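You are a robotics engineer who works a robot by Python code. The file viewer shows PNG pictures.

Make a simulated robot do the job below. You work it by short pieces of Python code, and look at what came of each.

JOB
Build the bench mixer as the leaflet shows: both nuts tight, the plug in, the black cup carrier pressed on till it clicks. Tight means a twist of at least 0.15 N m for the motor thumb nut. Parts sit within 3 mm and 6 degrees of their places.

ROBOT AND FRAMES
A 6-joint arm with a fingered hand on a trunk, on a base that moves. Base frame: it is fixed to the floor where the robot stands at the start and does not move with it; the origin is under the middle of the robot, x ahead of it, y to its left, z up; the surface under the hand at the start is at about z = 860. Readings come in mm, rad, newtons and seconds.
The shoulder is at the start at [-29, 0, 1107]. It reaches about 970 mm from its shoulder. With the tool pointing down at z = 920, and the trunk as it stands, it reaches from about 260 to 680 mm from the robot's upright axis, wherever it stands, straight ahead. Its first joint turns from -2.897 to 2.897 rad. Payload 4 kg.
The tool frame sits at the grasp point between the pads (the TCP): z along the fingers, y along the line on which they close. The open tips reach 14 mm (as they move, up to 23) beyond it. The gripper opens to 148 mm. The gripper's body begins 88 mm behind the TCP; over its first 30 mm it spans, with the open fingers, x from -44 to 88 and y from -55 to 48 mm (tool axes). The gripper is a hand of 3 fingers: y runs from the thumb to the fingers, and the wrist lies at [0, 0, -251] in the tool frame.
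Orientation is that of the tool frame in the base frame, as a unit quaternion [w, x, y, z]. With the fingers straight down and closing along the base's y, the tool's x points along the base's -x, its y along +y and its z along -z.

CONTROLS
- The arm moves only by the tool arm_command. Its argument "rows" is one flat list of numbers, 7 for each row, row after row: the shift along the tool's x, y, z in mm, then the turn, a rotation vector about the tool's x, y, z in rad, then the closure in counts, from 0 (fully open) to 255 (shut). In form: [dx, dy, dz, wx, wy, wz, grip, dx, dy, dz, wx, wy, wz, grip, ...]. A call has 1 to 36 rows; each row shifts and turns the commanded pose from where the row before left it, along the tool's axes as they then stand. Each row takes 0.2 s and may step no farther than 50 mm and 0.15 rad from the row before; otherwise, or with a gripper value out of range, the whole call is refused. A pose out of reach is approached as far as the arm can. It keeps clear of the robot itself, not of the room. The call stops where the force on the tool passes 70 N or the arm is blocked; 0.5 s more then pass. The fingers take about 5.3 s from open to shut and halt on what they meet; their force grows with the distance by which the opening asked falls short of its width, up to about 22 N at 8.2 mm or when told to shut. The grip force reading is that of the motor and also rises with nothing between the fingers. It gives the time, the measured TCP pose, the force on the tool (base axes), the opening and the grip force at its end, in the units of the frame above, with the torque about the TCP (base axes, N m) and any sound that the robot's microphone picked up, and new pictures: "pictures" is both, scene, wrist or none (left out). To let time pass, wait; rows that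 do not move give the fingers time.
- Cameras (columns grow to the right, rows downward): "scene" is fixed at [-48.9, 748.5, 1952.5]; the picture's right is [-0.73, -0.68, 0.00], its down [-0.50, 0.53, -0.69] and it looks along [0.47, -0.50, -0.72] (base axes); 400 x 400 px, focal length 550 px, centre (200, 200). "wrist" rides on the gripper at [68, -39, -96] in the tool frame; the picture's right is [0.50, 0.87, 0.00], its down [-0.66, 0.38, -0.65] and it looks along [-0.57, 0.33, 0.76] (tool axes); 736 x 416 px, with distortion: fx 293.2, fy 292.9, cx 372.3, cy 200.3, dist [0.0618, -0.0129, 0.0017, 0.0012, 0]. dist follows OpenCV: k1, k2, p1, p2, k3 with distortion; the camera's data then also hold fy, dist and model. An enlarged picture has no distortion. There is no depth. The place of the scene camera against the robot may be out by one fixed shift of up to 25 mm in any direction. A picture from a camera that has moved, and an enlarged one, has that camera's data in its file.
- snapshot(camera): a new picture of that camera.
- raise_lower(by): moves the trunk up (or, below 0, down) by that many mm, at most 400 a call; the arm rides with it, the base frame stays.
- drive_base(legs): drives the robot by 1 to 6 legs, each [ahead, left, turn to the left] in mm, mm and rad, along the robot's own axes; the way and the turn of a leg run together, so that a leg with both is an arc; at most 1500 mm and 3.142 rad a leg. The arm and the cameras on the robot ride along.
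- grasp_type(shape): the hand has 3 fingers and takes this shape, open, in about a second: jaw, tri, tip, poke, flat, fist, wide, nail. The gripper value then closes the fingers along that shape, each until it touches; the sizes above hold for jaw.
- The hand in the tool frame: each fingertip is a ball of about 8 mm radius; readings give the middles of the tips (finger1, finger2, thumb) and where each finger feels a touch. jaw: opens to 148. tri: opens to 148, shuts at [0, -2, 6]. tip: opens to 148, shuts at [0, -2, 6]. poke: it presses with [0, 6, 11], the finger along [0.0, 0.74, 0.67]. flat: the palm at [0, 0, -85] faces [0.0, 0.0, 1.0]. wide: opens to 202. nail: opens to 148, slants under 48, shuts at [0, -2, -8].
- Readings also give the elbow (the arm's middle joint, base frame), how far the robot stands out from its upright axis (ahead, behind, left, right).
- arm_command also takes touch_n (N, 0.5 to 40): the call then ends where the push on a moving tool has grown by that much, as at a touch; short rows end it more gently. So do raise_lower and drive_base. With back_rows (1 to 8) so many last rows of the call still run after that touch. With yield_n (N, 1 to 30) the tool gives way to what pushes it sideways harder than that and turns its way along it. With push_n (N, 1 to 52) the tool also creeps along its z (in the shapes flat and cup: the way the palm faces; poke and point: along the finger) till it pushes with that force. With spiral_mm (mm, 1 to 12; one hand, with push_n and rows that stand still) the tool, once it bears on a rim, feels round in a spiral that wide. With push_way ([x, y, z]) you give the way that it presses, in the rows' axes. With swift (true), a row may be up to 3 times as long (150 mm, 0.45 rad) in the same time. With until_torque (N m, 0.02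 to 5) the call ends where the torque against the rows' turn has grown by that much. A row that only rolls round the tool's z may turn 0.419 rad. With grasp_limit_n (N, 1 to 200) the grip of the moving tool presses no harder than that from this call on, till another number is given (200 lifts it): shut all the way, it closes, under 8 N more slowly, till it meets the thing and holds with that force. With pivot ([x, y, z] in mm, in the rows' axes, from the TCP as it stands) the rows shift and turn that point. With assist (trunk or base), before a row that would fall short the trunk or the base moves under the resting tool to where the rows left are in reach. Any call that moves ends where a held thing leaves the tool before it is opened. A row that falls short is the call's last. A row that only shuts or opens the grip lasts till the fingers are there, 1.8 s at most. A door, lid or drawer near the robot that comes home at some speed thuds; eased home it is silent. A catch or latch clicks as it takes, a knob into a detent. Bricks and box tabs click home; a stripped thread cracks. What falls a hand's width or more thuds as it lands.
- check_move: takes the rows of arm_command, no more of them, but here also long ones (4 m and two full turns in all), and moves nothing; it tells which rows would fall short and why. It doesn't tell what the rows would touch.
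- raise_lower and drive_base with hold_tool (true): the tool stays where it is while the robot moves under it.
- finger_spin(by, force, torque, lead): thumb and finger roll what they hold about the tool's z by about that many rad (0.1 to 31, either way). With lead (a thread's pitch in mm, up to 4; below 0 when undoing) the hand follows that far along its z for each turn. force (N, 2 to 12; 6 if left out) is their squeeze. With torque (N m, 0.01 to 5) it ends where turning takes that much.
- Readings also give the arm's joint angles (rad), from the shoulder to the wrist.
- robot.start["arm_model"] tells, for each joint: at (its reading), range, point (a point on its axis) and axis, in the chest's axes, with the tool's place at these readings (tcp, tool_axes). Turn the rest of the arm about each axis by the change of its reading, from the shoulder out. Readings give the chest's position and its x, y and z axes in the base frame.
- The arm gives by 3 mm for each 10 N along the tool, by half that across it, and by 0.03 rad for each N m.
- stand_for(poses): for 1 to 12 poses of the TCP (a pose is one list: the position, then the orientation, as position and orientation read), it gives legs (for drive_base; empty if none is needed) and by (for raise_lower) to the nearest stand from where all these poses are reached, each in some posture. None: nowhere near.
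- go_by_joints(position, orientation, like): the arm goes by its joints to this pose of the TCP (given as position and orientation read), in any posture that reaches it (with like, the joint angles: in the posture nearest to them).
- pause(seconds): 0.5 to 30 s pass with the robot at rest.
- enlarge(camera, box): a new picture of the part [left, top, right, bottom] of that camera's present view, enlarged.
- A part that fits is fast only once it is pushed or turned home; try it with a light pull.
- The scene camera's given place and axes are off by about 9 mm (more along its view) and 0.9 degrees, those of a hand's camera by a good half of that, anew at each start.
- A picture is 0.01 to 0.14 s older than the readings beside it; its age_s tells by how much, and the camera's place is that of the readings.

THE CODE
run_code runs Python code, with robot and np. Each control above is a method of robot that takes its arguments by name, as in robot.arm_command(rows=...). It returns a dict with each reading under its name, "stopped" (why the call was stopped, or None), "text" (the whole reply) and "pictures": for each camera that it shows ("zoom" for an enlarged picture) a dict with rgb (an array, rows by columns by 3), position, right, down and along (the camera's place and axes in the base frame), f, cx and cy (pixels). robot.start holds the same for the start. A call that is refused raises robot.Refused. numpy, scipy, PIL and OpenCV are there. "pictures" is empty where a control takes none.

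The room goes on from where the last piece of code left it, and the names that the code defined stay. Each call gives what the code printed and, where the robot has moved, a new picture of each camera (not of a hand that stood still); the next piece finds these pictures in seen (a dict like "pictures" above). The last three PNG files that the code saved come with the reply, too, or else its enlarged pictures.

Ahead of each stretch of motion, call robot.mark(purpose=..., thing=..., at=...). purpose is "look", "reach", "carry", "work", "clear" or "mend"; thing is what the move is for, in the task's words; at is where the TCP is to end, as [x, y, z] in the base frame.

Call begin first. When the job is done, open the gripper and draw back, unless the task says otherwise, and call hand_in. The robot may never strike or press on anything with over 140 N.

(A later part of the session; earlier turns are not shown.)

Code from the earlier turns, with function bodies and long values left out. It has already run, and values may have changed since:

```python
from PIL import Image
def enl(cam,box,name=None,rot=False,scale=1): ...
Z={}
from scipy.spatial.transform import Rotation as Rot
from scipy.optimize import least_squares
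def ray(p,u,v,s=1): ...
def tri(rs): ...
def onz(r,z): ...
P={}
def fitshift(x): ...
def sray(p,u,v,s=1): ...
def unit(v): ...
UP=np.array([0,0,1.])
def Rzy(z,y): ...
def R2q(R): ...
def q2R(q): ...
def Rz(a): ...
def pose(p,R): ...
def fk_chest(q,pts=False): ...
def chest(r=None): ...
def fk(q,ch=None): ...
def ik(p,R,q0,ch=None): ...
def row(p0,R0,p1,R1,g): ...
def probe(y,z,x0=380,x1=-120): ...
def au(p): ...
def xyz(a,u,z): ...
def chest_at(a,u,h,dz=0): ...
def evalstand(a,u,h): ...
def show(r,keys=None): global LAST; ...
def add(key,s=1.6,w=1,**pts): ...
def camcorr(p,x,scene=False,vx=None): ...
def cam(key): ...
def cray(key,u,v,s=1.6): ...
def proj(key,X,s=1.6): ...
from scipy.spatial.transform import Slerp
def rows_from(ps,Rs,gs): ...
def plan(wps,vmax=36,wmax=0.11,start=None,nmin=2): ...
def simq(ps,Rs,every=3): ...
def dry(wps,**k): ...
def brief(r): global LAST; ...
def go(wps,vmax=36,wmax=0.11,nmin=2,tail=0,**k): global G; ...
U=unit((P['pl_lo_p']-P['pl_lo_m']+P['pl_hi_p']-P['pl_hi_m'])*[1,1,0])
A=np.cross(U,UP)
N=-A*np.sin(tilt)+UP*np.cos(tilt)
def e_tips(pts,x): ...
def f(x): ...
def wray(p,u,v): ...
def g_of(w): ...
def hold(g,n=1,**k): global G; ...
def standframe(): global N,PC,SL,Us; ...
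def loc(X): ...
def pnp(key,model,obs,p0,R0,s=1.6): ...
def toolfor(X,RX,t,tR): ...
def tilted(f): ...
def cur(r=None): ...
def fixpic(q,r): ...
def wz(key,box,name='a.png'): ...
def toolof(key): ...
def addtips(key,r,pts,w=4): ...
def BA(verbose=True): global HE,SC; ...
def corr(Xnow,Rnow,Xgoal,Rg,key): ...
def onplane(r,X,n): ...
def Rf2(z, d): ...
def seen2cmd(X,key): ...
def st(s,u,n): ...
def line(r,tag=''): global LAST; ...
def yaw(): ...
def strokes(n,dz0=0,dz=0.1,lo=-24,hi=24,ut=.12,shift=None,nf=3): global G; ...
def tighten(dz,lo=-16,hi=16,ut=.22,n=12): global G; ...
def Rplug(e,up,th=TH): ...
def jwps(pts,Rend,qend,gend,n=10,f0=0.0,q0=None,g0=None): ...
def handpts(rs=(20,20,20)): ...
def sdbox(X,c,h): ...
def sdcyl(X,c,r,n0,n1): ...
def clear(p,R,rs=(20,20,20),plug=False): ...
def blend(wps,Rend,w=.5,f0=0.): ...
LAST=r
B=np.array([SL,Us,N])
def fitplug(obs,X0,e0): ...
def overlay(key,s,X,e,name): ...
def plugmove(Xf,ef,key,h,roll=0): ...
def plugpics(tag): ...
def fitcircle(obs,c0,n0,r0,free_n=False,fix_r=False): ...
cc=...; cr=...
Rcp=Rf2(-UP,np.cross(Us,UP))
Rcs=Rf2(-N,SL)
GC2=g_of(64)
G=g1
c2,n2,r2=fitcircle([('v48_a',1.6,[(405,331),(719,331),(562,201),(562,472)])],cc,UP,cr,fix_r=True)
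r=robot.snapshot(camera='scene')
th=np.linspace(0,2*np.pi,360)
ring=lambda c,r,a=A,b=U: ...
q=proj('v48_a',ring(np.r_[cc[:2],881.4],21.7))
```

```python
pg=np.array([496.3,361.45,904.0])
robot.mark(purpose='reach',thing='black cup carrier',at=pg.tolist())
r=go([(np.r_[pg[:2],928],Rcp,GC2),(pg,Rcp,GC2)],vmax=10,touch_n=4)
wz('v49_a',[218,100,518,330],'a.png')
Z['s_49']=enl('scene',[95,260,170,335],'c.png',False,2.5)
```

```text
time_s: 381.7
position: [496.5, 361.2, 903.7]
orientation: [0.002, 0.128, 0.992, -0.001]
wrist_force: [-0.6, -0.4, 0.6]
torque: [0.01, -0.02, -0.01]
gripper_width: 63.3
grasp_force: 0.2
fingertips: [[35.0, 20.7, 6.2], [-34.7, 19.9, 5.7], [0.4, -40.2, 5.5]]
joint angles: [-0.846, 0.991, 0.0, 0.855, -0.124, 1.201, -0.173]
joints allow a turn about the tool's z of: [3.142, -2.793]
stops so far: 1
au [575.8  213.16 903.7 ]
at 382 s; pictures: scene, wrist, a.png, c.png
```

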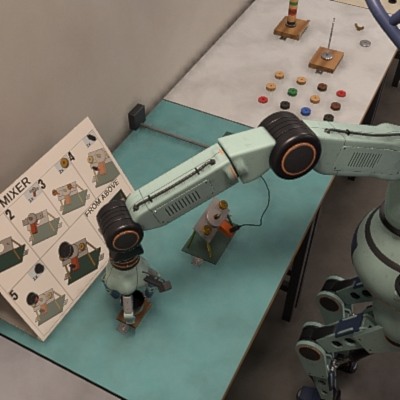

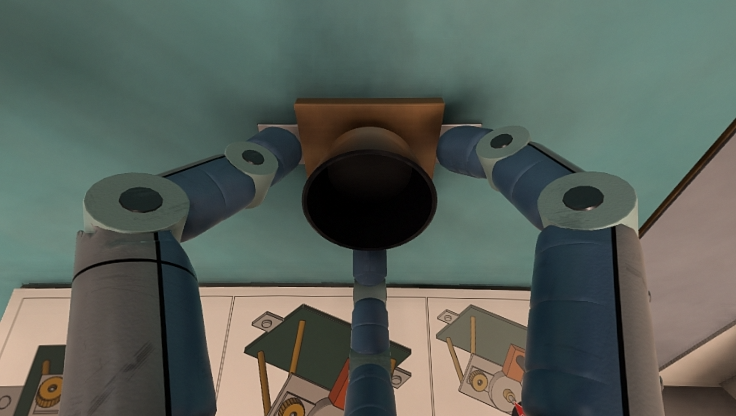

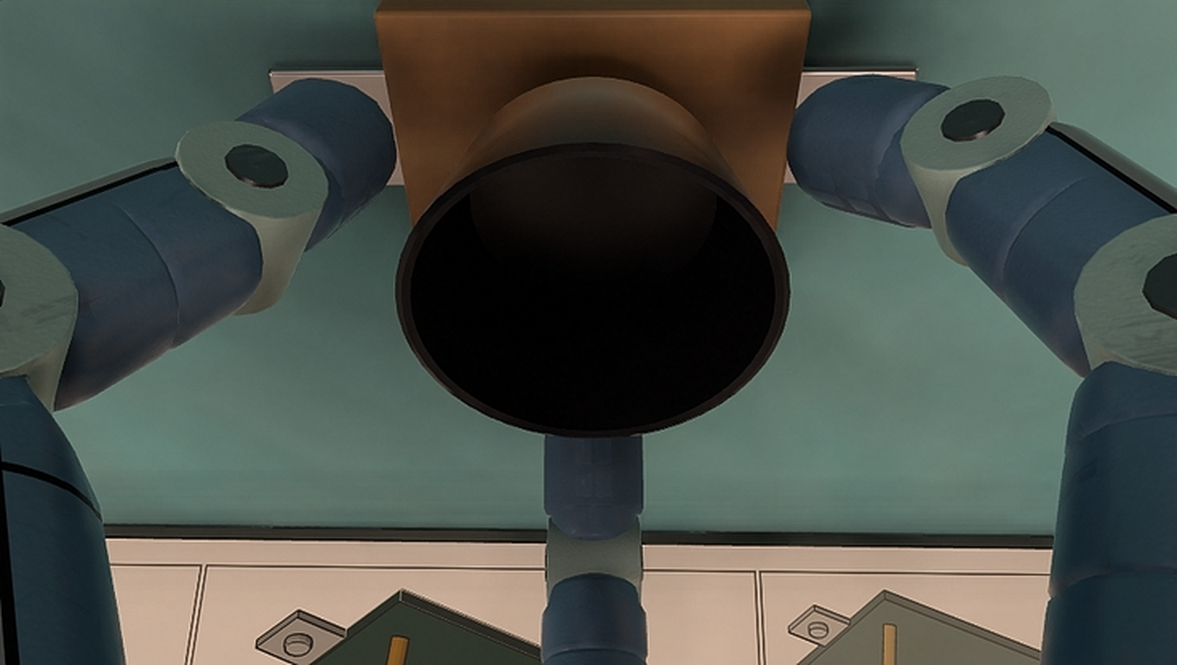

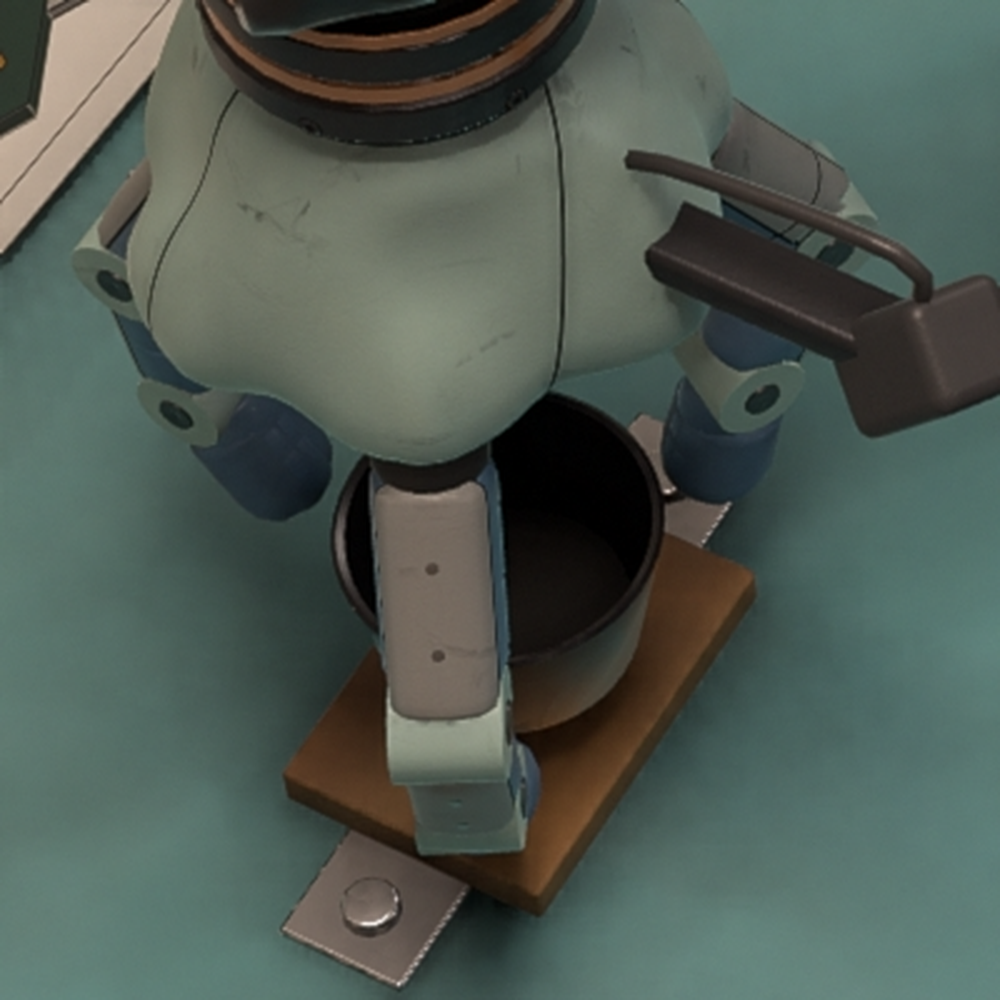

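```python
o49=('v49_a',1.6,[(396,290),(790,290),(593,142),(593,438)])
o48=('v48_a',1.6,[(405,331),(719,331),(562,201),(562,472)])
c3,n3,r3=fitcircle([o49],cc,UP,cr,fix_r=True);print(c3,au(c3))
c3,n3,r3=fitcircle([o49,o48],cc,UP,cr);print(c3,au(c3),r3)
p,R=toolof('v49_a');print(R.T@(c3-p))
q=proj('s_49',ring(c3,r3),2.5);print(q.min(0),q.max(0))
```

```text
res [ 0.  0. -0. -0.]
[495.79 360.79 910.29] [575.   212.95 910.29]
res [ 0.3 -0.1  0.2  0.  -0.3  0.1 -0.2 -0. ]
[498.21 361.63 907.53] [577.56 213.11 907.53] 27.740135956168515
[-0.56  0.81 -3.12]
[315.46 380.85] [656.62 669.92]
at 382 s; pictures: none, as the robot has not moved
```

```python
r=hold(g_of(36),1,grasp_limit_n=200)
wz('v50_a',[218,100,518,330],'a.png')
Z['s_50']=enl('scene',[95,260,170,335],'c.png',False,2.5)
```

```text
time_s: 382.8
position: [496.4, 361.1, 903.7]
orientation: [0.002, 0.128, 0.992, -0.001]
wrist_force: [-0.7, 0.2, 0.7]
mean force: [-0.22, 0.02, -0.27]
torque: [0.0, -0.01, -0.02]
gripper_width: 45.3
grasp_force: 17.5
fingertips: [[24.5, 14.9, 4.4], [-23.8, 13.9, 5.2], [0.6, -28.9, 5.1]]
touch: [[20.3, 12.4, 3.7], [-21.6, 10.9, 3.7], [1.0, -25.1, 4.8]]
joint angles: [-0.846, 0.99, 0.0, 0.855, -0.124, 1.199, -0.173]
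joints allow a turn about the tool's z of: [3.142, -2.793]
stops so far: 1
au [575.67 213.09 903.7 ]
at 383 s; pictures: scene, wrist, a.png, c.png
```

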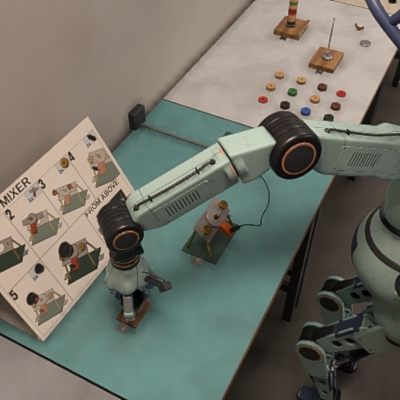

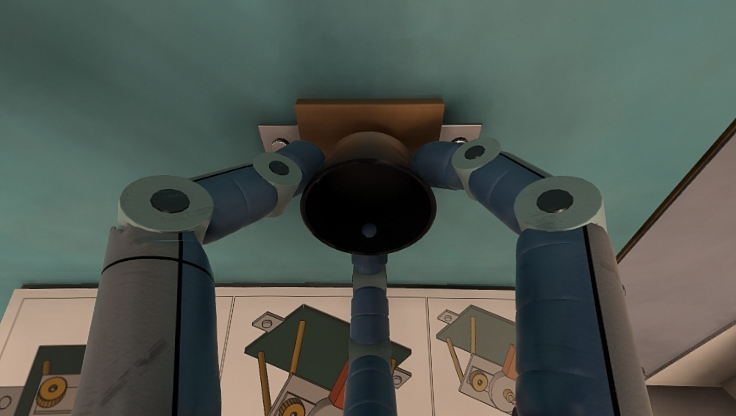

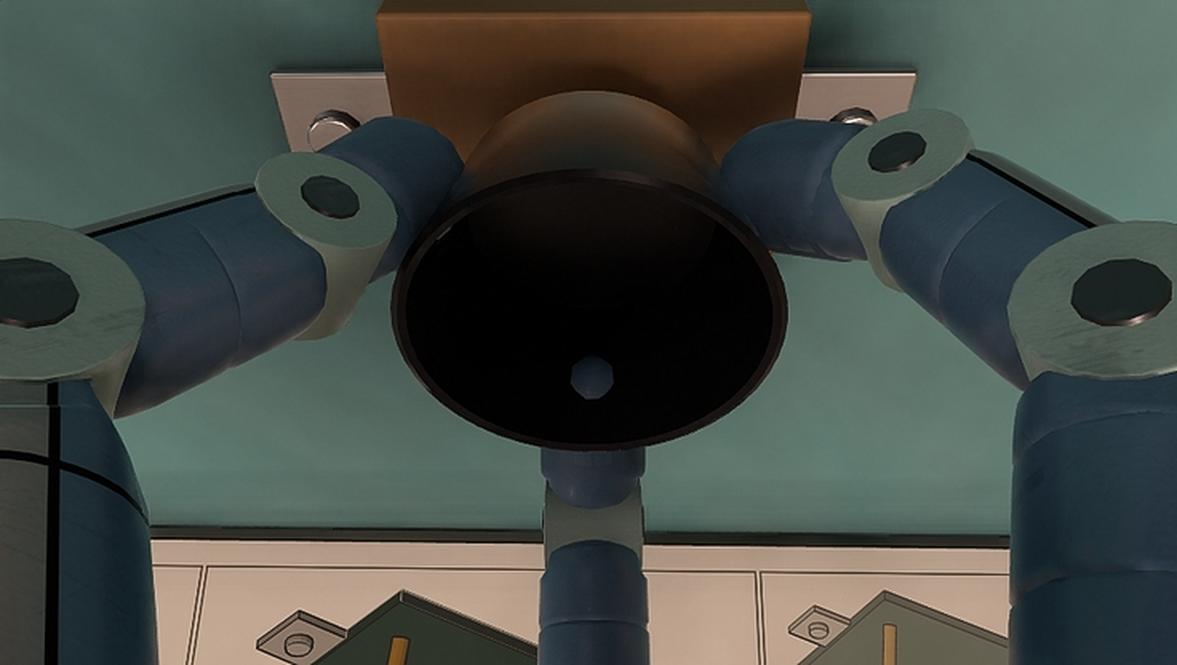

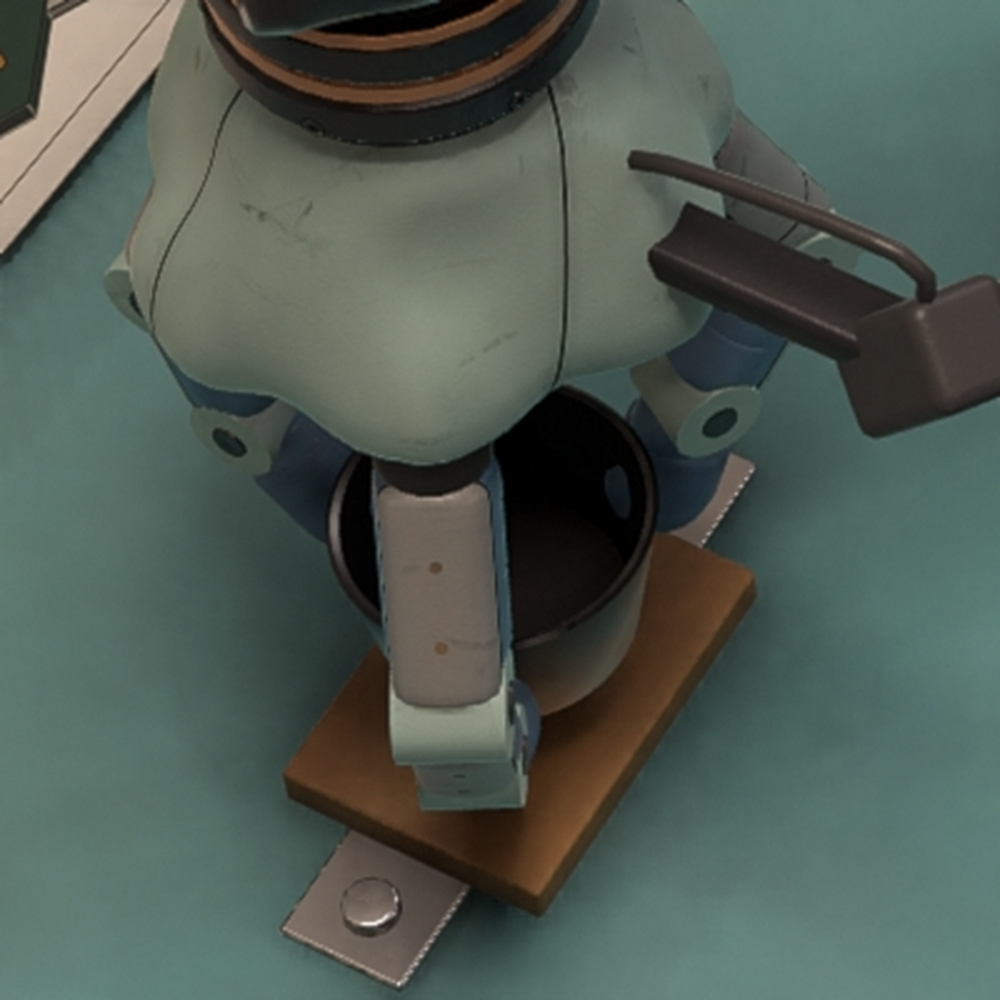

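```python
def rimfit(key,c0,n0,r0=27.0,show='b.png'):
    """edge of the rim found along rays, in the tool frame"""
    from scipy.ndimage import map_coordinates,gaussian_filter
    im=gaussian_filter(Z[key]['rgb'].astype(float),(.8,.8,0));p,R=toolof(key)
    c,n=c0,n0
    for it,wd in enumerate((9,4)):
        a=unit(np.cross(n,R[:,0]));b=np.cross(n,a);t=np.linspace(0,2*np.pi,72,endpoint=False)
        q=proj(key,c+r0*(np.outer(np.cos(t),a)+np.outer(np.sin(t),b)),1);m=q.mean(0);pts=[]
        for x in q:
            d=unit(x-m);s=np.arange(-wd,wd,.25);xy=x+np.outer(s,d)
            v=np.log(8+map_coordinates(im[...,1],[xy[:,1],xy[:,0]],order=1));g=np.gradient(np.exp(v));i=np.argmax(g)
            if g[i]>.8 and 0<i<len(s)-1: pts.append(tuple(xy[i]))
        a0=a;b0=b;cc0=c;nn0=n
        def un(x): return cc0+x[:3],unit(nn0+a0*x[3]+b0*x[4])
        rays=[cray(key,u,v,1) for u,v in pts]
        f=lambda x:np.array([np.linalg.norm(onplane(ry,*un(x))-un(x)[0])-r0 for ry in rays])
        so=least_squares(f,np.zeros(5),x_scale=[1,1,1,.02,.02],loss='cauchy',f_scale=.12);c,n=un(so.x)
    print(len(pts),'pts, median res',np.median(abs(so.fun)).round(2),'in tool: c',R.T@(c-p),'n',R.T@n,'tilt',np.degrees(np.arccos(abs((R.T@n)[2]))).round(2))
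    if show:
        from PIL import ImageDraw
        I=Image.fromarray((255*(Z[key]['rgb']/255.)**.6).astype('uint8'));I=I.resize((int(I.width*1.6),int(I.height*1.6)),Image.LANCZOS);D=ImageDraw.Draw(I)
        for u,v in pts: D.ellipse([u*1.6-1,v*1.6-1,u*1.6+1,v*1.6+1],fill='yellow')
        a=unit(np.cross(n,R[:,0]));b=np.cross(n,a)
        for u,v in proj(key,ring(c-28.4*n,21.7,a,b)[::5]): D.point((u,v),fill='red')
        I.save(show)
    return c,n
c49,n49=rimfit('v49_a',np.array([495.79,360.79,910.29]),UP,show='a.png')
c0,n0,_=fitcircle([('v50_a',1.6,[(391,310),(788,310),(590,169),(590,451)])],c49,UP,27,free_n=True,fix_r=True)
c50,n50=rimfit('v50_a',c0,UP)
print(au(c49),n49,au(c50),n50)
```

```text
72 pts, median res 0.05 in tool: c [ 1.77 -0.86 -6.28] n [-0.01  0.   -1.  ] tilt 0.43
res [ 0.  0. -0.  0.]
68 pts, median res 0.03 in tool: c [ 0.1  -0.48 -8.48] n [-0.04  0.01 -1.  ] tilt 2.37
[574.69 212.87 910.68] [0. 0. 1.] [576.49 212.54 913.31] [ 0.04 -0.    1.  ]
at 383 s; pictures: a.png, b.png
```

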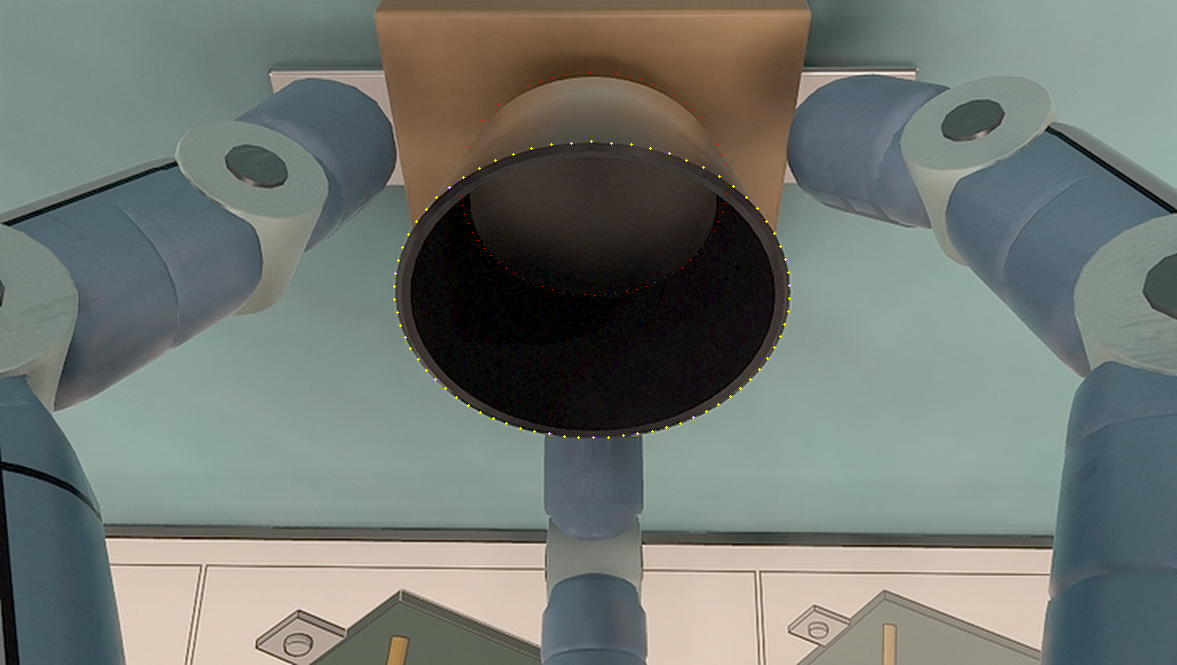

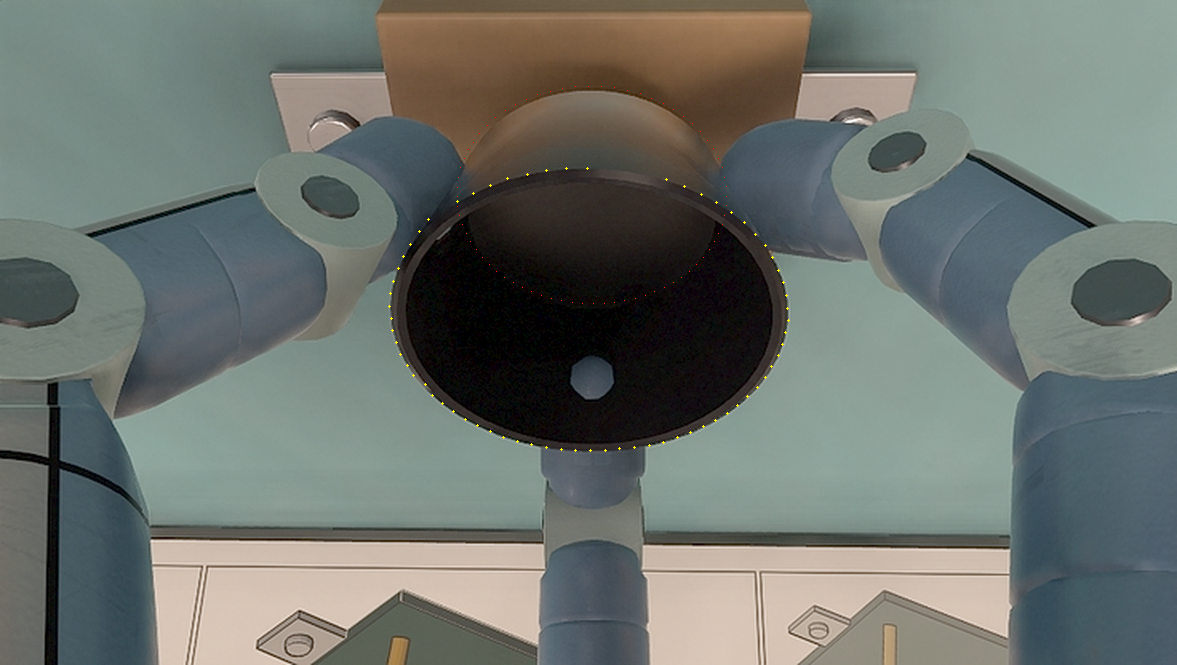

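```python
p0,R0=cur()
pe=st(-1.25,-.5,108)
qe=ik(pe,Rcs,np.array([-0.9,0.03,0,2.41,-1.34,0.59,0.97]));print(qe)
qe=qe[0] if isinstance(qe,tuple) else qe
print(au(p0),au(pe))
sl_=Slerp([0,1],Rot.from_matrix(np.array([R0,Rcs])))
a0,a1=au(p0),au(pe)
wps=[(p0+UP*14,R0,G),(p0+UP*36,R0,G)]
for f,z in [(.12,975),(.35,1010),(.65,1030),(.9,1030)]:
    a=a0+(a1-a0)*f;wps.append((xyz(a[0],a[1],z),sl_(f).as_matrix(),G))
wps.append((pe,Rcs,G))
dry(wps,vmax=24,wmax=.09)
ps,Rs,gs=plan(wps,vmax=24,wmax=.09)
for p,R in zip(ps,Rs): print(au(p).round(0),loc(p+R[:,2]*43).round(0),clear(p,R,(29,29,29),plug=True))
```

```text
(array([-0.93, -0.02,  0.  ,  2.42, -1.27,  0.62,  0.91]), np.float64(2.5886976579650504e-09))
[576.7  212.82 904.73] [ 449.89  -55.43 1021.24]
17 rows; max 25.881668933149598 0.048758654367316315
0 [577. 213. 905.] [-0.85  0.99  0.    0.86 -0.12  1.2  -0.17] 0.0
3 [575. 209. 952.] [-0.86  0.91  0.    0.88 -0.14  1.24 -0.16] 0.0
6 [549. 154. 993.] [-0.87  0.62  0.    1.33 -0.26  1.02 -0.07] 0.0
9 [ 521.   94. 1019.] [-0.89  0.38  0.    1.69 -0.44  0.84  0.09] 0.0
12 [ 491.   31. 1030.] [-0.91  0.18  0.    2.01 -0.71  0.7   0.34] 0.0
15 [ 461.  -32. 1030.] [-0.93  0.02  0.    2.31 -1.08  0.63  0.71] 0.0
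17 [ 450.  -55. 1021.] [-0.93 -0.02  0.    2.42 -1.27  0.62  0.91] 0.0
every row is in reach
fingertips at the last pose, as now bent (base frame): [[433.0, 91.0, 1008.0], [472.0, 76.0, 1032.0], [446.0, 42.0, 1007.0]]
[577. 213. 905.] [  8. 268. -95.] ('table', 31.1)
[577. 213. 913.] [ 13. 268. -88.] ('table', 39.3)
[577. 213. 932.] [ 24. 268. -73.] ('table', 58.2)
[575. 209. 952.] [ 35. 264. -56.] ('table', 78.0)
[566. 190. 968.] [ 38. 246. -38.] ('table', 93.6)
[557. 172. 981.] [ 41. 228. -23.] ('table', 106.4)
[549. 154. 993.] [ 42. 209. -10.] ('table', 117.9)
[ 540.  134. 1004.] [ 43. 190.   3.] ('plate', 106.9)
[ 530.  114. 1012.] [ 41. 170.  14.] ('np', 94.3)
[ 521.   94. 1019.] [ 40. 149.  25.] ('np', 82.1)
[ 511.   73. 1025.] [ 37. 128.  35.] ('np', 73.2)
[ 501.   52. 1029.] [ 34. 107.  44.] ('np', 67.8)
[ 491.   31. 1030.] [28. 86. 49.] ('np', 66.1)
[ 481.   10. 1030.] [22. 65. 55.] ('shaft', 62.9)
[ 471.  -12. 1030.] [16. 44. 60.] ('plug', 56.4)
[ 461.  -32. 1030.] [10. 23. 66.] ('plug', 51.1)
[ 453.  -48. 1024.] [ 3.  7. 66.] ('plug', 47.3)
[ 450.  -55. 1021.] [-1. -1. 65.] ('plug', 46.5)
at 383 s; pictures: scene, wrist
```

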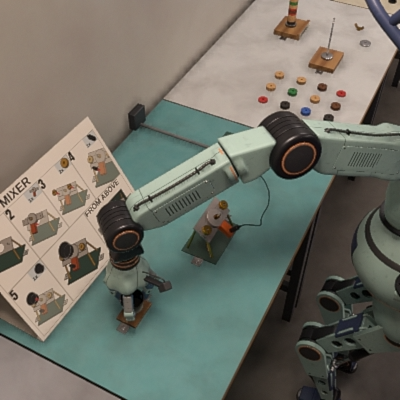

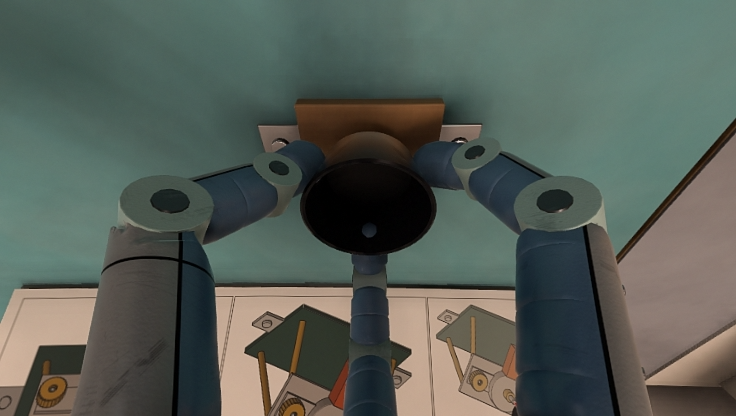

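```python
robot.mark(purpose='carry',thing='black cup carrier',at=st(-1.25,-.5,72).tolist())
p0,R0=cur()
r=go([(p0+UP*40,R0,G)],vmax=9,touch_n=10)
wz('v51_a',[218,70,518,300],'c.png')
p,R=toolof('v51_a')
c51,n51=rimfit('v51_a',p+R@[.1,-.5,-8.5],R@unit([-.04,.01,-1]))
Z['s_51']=enl('scene',[95,260,170,335],'c.png',False,2.5)
```

```text
time_s: 385.0
position: [496.6, 360.8, 944.2]
orientation: [0.002, 0.128, 0.992, -0.001]
wrist_force: [0.1, 0.5, -1.0]
torque: [-0.05, 0.03, 0.02]
gripper_width: 45.2
grasp_force: 17.0
fingertips: [[26.0, 14.8, 5.2], [-23.8, 13.9, 5.2], [-0.6, -29.5, 5.3]]
touch: [[22.4, 11.4, 4.3], [-21.3, 11.6, 4.3], [1.4, -24.1, 4.1]]
joint angles: [-0.853, 0.946, 0.0, 0.829, -0.122, 1.271, -0.175]
joints allow a turn about the tool's z of: [3.142, -2.793]
stops so far: 1
au [575.78 212.75 944.2 ]
68 pts, median res 0.05 in tool: c [ 0.26 -0.39 -8.24] n [-0.04  0.01 -1.  ] tilt 2.14
at 385 s; pictures: scene, wrist, b.png, c.png
```

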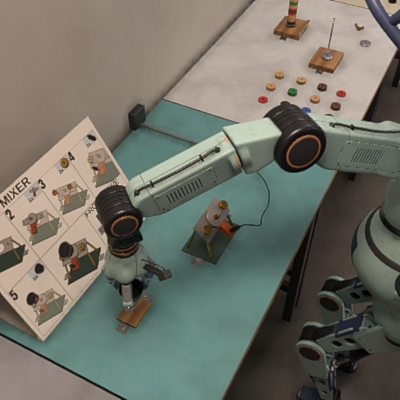

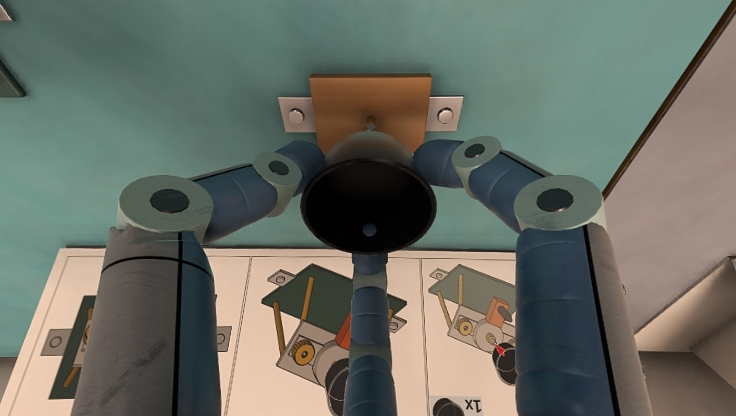

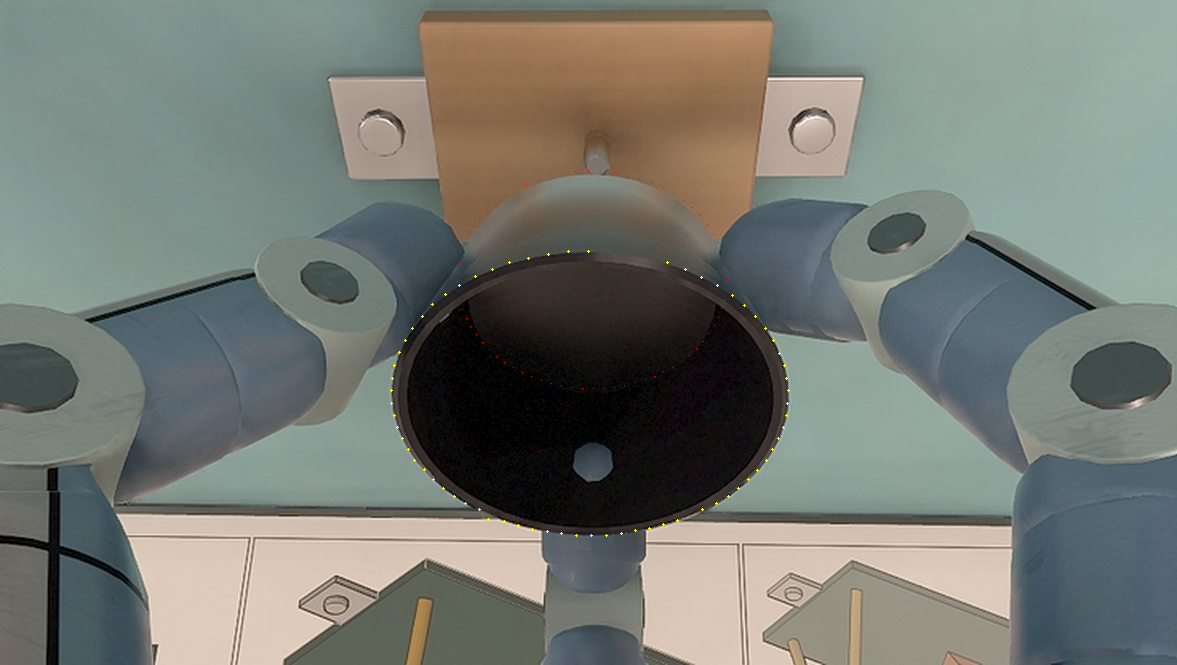

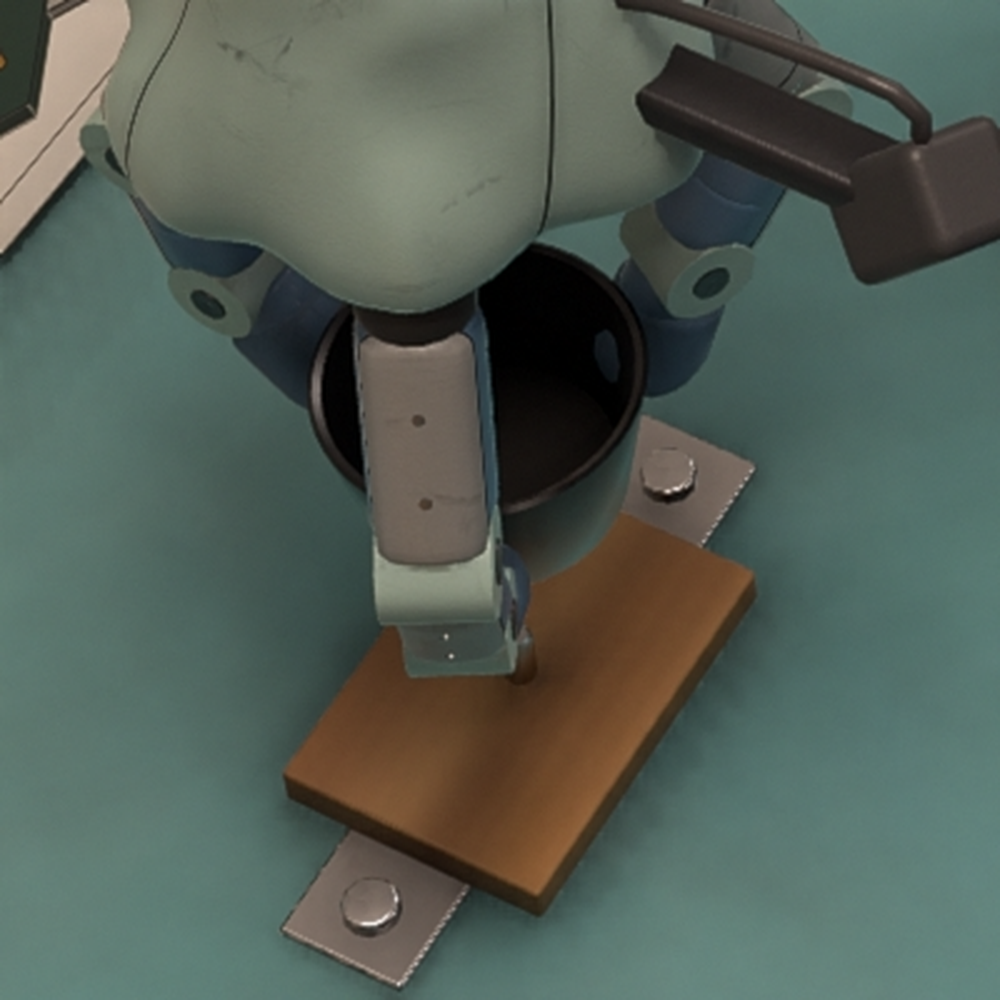

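```python
wz('v51_b',[310,85,432,155],'a.png')
for z in (865,866,867): print(z,au(onz(cray('v51_a',597,141),z)))
print(au(onz(cray('v51_a',381,134),862.6)),au(onz(cray('v51_a',812,132),862.6)))
print(au(onz(cray('v48_a',343,233),862.6)),au(onz(cray('v48_a',783,231),862.6)))
for k,pts in [('v51_a',[(420,21),(773,21)]),('v48_a',[(383,119),(742,119)]),('v49_a',[(376,11),(811,11)])]:
    print(k,[au(onz(cray(k,*q),866)) for q in pts])
print(tri([cray('v51_a',420,21),cray('v49_a',376,11),cray('v48_a',383,119),cray('s_51',755,574,2.5)]))
print(tri([cray('v51_a',773,21),cray('v49_a',811,11),cray('v48_a',742,119),cray('s_51',541,895,2.5)]))
print(tri([cray('v51_a',597,141),cray('s_51',521,672,2.5)]))
```

```text
865 [576.73 212.96 865.  ]
866 [576.25 212.97 866.  ]
867 [575.78 212.97 867.  ]
[575.8  165.94 862.6 ] [576.2 259.8 862.6]
[575.72 166.22 862.6 ] [576.   260.29 862.6 ]
v51_a [array([550.91, 178.59, 866.  ]), array([551.5 , 247.74, 866.  ])]
v48_a [array([550.94, 178.92, 866.  ]), array([551.39, 248.22, 866.  ])]
v49_a [array([550.11, 178.54, 866.  ]), array([550.71, 247.81, 866.  ])]
(array([482.49, 320.76, 863.21]), [0.4351378672615472, 0.265094693707221, 0.5827000931824374, 0.8202007094654433])
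(array([463.17, 388.  , 865.39]), [0.7104391867402643, 0.027676152618152015, 0.6548831391102968, 1.2625783753753648])
(array([496.59, 361.13, 864.87]), [0.8421228870280081, 0.8421228870280787])
at 385 s; pictures: a.png
```

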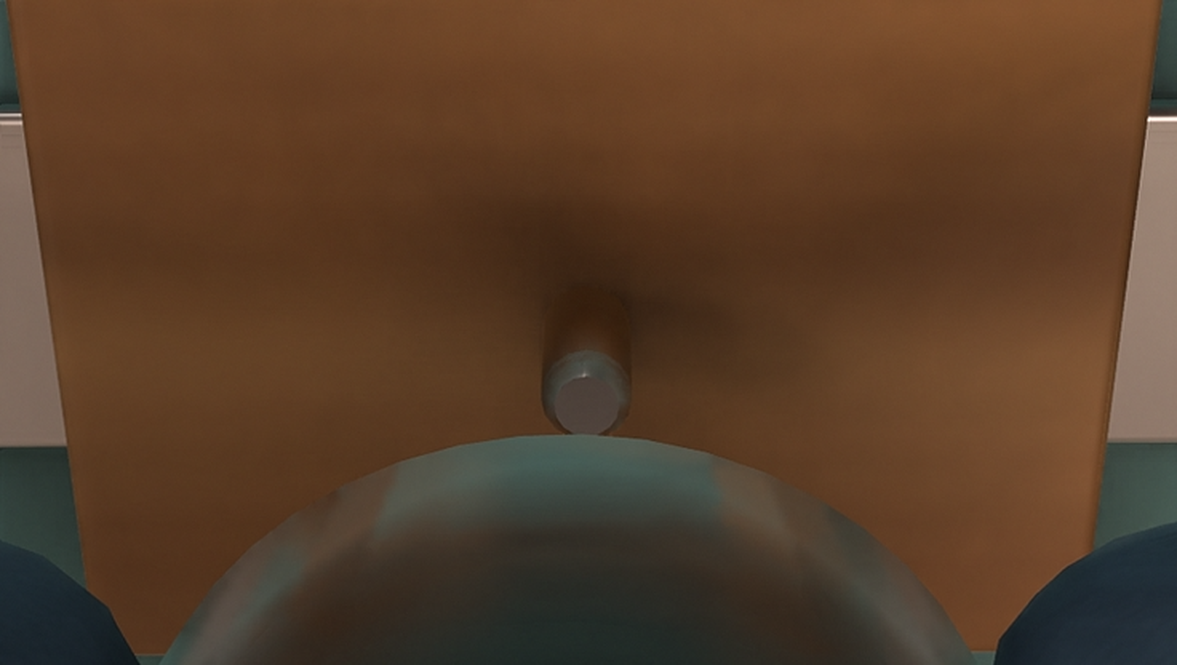

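```python
R0C=27.15;HUB=44.3
c51,n51=rimfit('v51_a',c51,n51,R0C,show=None)
def cupgoal(key,c,n,hubn,s=-1.25,u=-.5,Rref=None):
    p,R=toolof(key);t=R.T@(c-HUB*n-p);nt=R.T@n;Rref=Rcs if Rref is None else Rref
    v=np.cross(Rref@nt,N);Rg=Rot.from_rotvec(v).as_matrix()@Rref
    return st(s,u,hubn)-Rg@t,Rg
pe,Re=cupgoal('v51_a',c51,n51,71);print(loc(pe))
p0,R0=cur();sl_=Slerp([0,1],Rot.from_matrix(np.array([R0,Re])));a0,a1=au(p0),au(pe)
wps=[]
for f,z in [(.12,972),(.35,1006),(.65,1027),(.9,1027)]:
    a=a0+(a1-a0)*f;wps.append((xyz(a[0],a[1],z),sl_(f).as_matrix(),G))
wps.append((pe,Re,G))
r=go(wps,vmax=24,wmax=.09)
wz('v52_a',[218,60,518,290],'a.png')
p,R=toolof('v52_a')
c52,n52=rimfit('v52_a',p+R@[-.1,-.2,-7.8],R@unit([-.04,.01,-1]),R0C)
Z['s_52']=enl('scene',[180,175,260,255],'c.png',False,2.5)
print(loc(c52),B@n52,loc(c52-HUB*n52))
```

```text
68 pts, median res 0.05 in tool: c [-0.12 -0.17 -7.76] n [-0.04  0.01 -1.  ] tilt 2.19
[ -0.98  -0.35 107.55]
time_s: 388.4
position: [448.6, 70.0, 1018.9]
orientation: [0.298, 0.12, 0.939, 0.122]
wrist_force: [-0.1, 1.0, 0.2]
torque: [-0.02, -0.04, 0.0]
gripper_width: 45.3
grasp_force: 17.2
fingertips: [[26.0, 14.3, 5.2], [-23.8, 13.9, 5.2], [-0.6, -29.5, 5.3]]
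touch: [[21.4, 11.6, 3.7], [-20.9, 11.2, 4.0], [0.8, -24.1, 3.8]]
joint angles: [-0.944, -0.01, 0.0, 2.436, -1.346, 0.637, 0.993]
joints allow a turn about the tool's z of: [1.92, -4.014]
stops so far: 1
au [ 450.79  -54.17 1018.9 ]
59 pts, median res 0.05 in tool: c [ 0.01 -0.36 -7.85] n [-0.04  0.01 -1.  ] tilt 2.39
[ -1.35  -0.07 114.05] [ 0. -0.  1.] [-1.55  0.12 69.75]
at 388 s; pictures: scene, wrist, a.png, b.png, c.png
```

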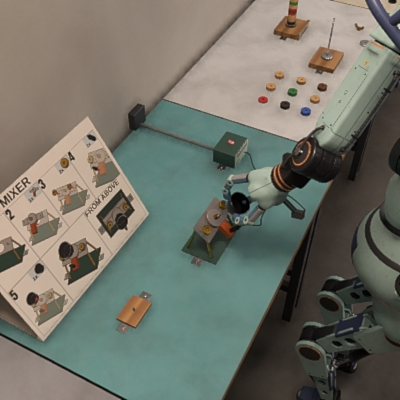

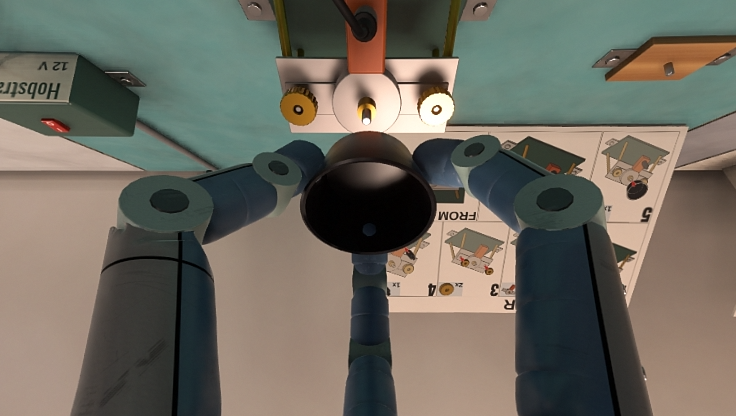

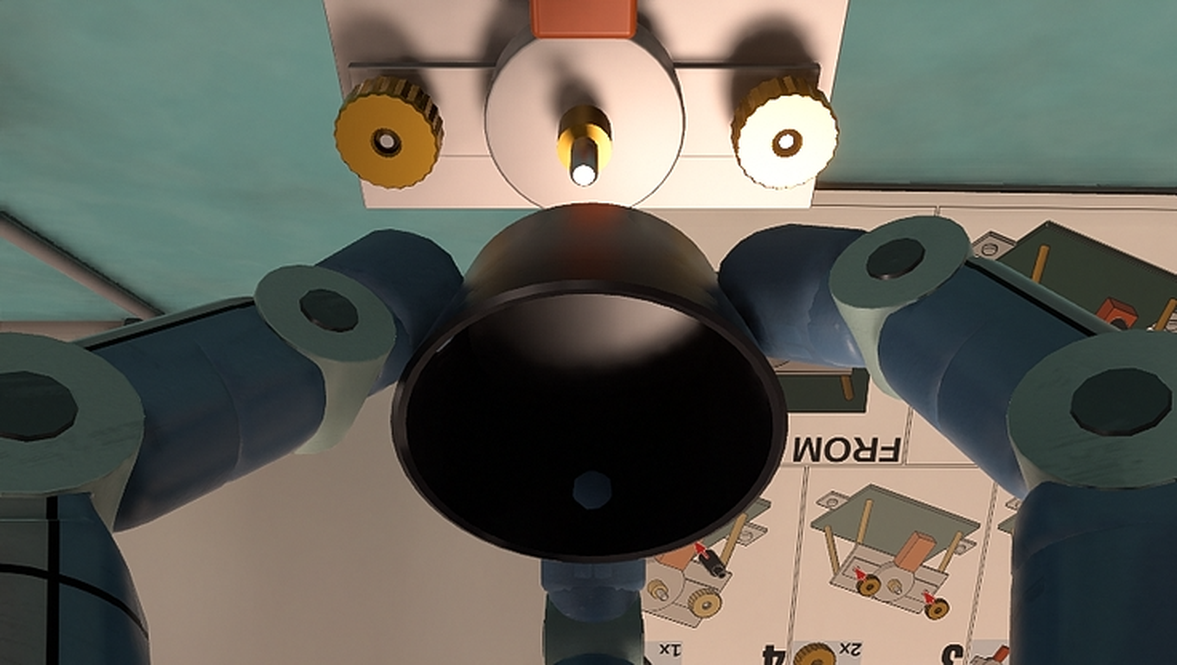

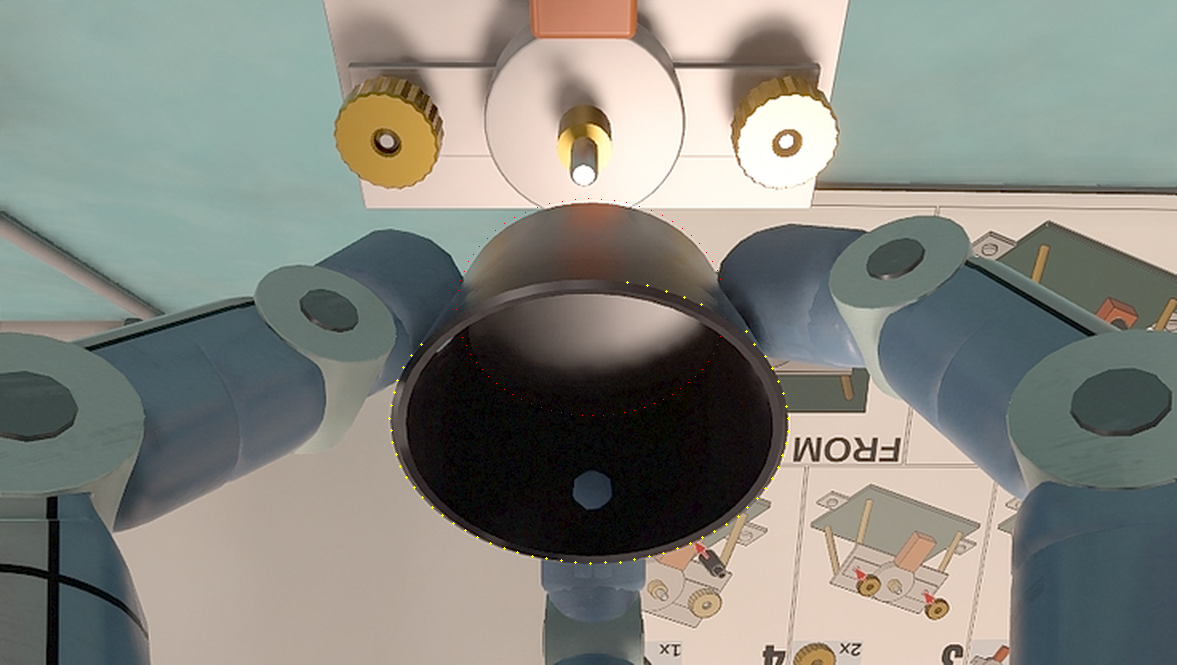

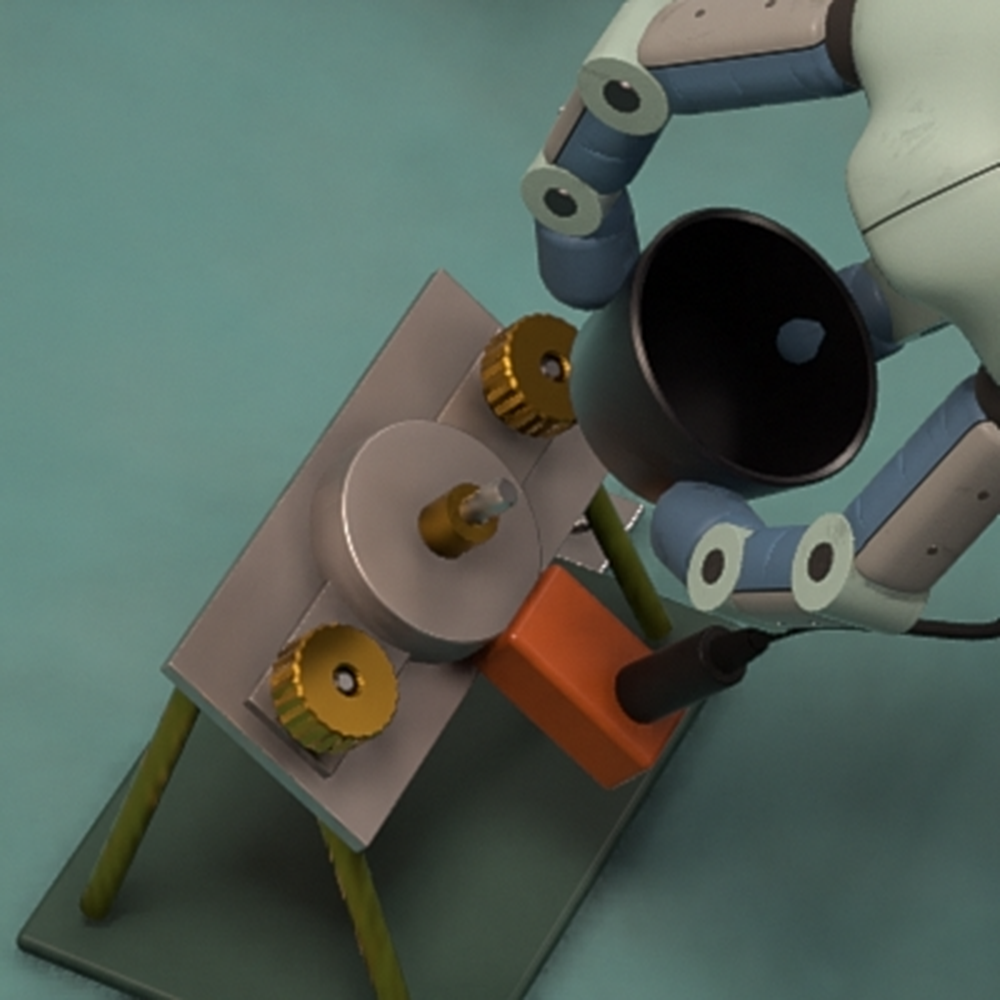

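```python
for n_ in ['gsh','tip_m','tip_p','pl_hi_m','pl_hi_p','pl_lo_p']: print(n_,proj('v52_a',P[n_]),proj('s_52',P[n_],2.5))
add('v52_a',gsh=(583.5,174.5),tip_m=(386.5,141.5),tip_p=(786.5,142),pl_hi_m=(366,208),pl_hi_p=(812,208))
add('s_52',s=2.5,gsh=(507,492),tip_p=(346,682),pl_hi_m=(440,268),pl_hi_p=(163,665))
BA(['gsh'])
print('shaft',loc(P['gsh']))
p,R=toolof('v52_a')
c52,n52=rimfit('v52_a',p+R@[-.1,-.2,-7.8],R@unit([-.04,.01,-1]),R0C,show=None)
print(loc(c52),B@n52*57.3,loc(c52-HUB*n52))
print('shaft in this view',loc(onplane(cray('v52_a',583.5,174.5),P['gsh'],N)))
from PIL import ImageDraw
def sover(key,c,n,name='c.png',s=2.5):
    I=Image.fromarray((255*(Z[key]['rgb']/255.)**.7).astype('uint8'));I=I.resize((int(I.width*s),int(I.height*s)),Image.LANCZOS);D=ImageDraw.Draw(I)
    a=unit(np.cross(n,Us));b=np.cross(n,a)
    for cc_,r_,col in [(c,R0C,'yellow'),(c-28.4*n,21.5,'red'),(c-HUB*n,6.2,'cyan')]:
        for u,v in proj(key,ring(cc_,r_,a,b)[::5],s): D.ellipse([u-1,v-1,u+1,v+1],fill=col)
    I.save(name)
sover('s_52',c52,n52)
```

```text
gsh [589.25 169.29] [508.08 491.43]
tip_m [392.55 134.67] [551.23 370.77]
tip_p [793.37 135.25] [343.86 682.48]
pl_hi_m [369.03 203.28] [441.2  268.09]
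pl_hi_p [817.42 203.41] [167.43 664.84]
pl_lo_p [856.99  -8.22] [366.26 844.86]
gsh [489.34  79.5  961.2 ] au [492.58 -56.06 961.2 ] sd [0.35 0.33 0.44]
cost 75.3 HE [ 0.65 -3.17 -0.57] [0.38 0.35 0.24] sd [0.22 0.29 0.41] [0.07 0.06 0.08]
{'v1': [-0.07, 0.05, 0.18, 0.02, 0.02, -0.03], 'v10': [-0.61, -0.21, -0.03, 0.02, 0.02, -0.01], 'v11': [0.17, 0.12, -0.16, -0.02, -0.02, 0.01], 'v12': [-0.32, 0.02, 0.28, 0.04, 0.03, -0.02], 'v13': [0.69, 0.02, 0.12, 0.0, -0.04, -0.02], 'v14': [0.47, 0.24, 0.06, 0.01, -0.02, -0.01], 'v16': [0.46, -0.04, 0.05, 0.0, -0.02, -0.01], 'v2': [-0.22, 0.03, -0.14, 0.02, 0.0, -0.02], 'v20': [-0.02, -0.05, 0.09, -0.02, -0.01, 0.04], 'v28': [-0.18, 0.25, 0.03, 0.01, 0.01, 0.01], 'v3': [0.14, 0.1, 0.02, 0.0, -0.0, 0.01], 'v30': [-0.03, 0.22, -0.09, -0.01, -0.0, 0.01], 'v37': [-0.01, -0.39, -0.05, -0.02, -0.0, 0.01], 'v41': [0.4, 0.29, -0.35, 0.0, 0.0, -0.02], 'v43': [-0.17, 0.13, 0.27, 0.01, -0.0, 0.01], 'v52': [-0.59, 0.58, -0.61, 0.01, 0.05, 0.04], 'v6': [0.24, -0.4, -0.06, -0.09, 0.02, 0.02], 'v7': [0.11, -0.26, 0.06, 0.0, -0.01, -0.01], 'v8': [-0.21, -0.31, -0.03, 0.01, 0.0, 0.01], 'v9': [-0.22, -0.43, 0.46, 0.02, 0.0, 0.05], 'w': [-0.1, 0.21, -0.34, -0.02, -0.01, 0.01]}
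big ('pl_hi_m', 'v20_a', 158.125, 391.25, 1) [2.17 0.08]
shaft [-1.34 -0.89 34.33]
59 pts, median res 0.05 in tool: c [ 0.15 -0.41 -8.09] n [-0.04  0.01 -1.  ] tilt 2.38
[ -2.27   0.76 113.95] [ 0.31 -0.3  57.3 ] [-2.51  0.99 69.65]
shaft in this view [-1.4  -0.94 34.33]
at 388 s; pictures: c.png
```

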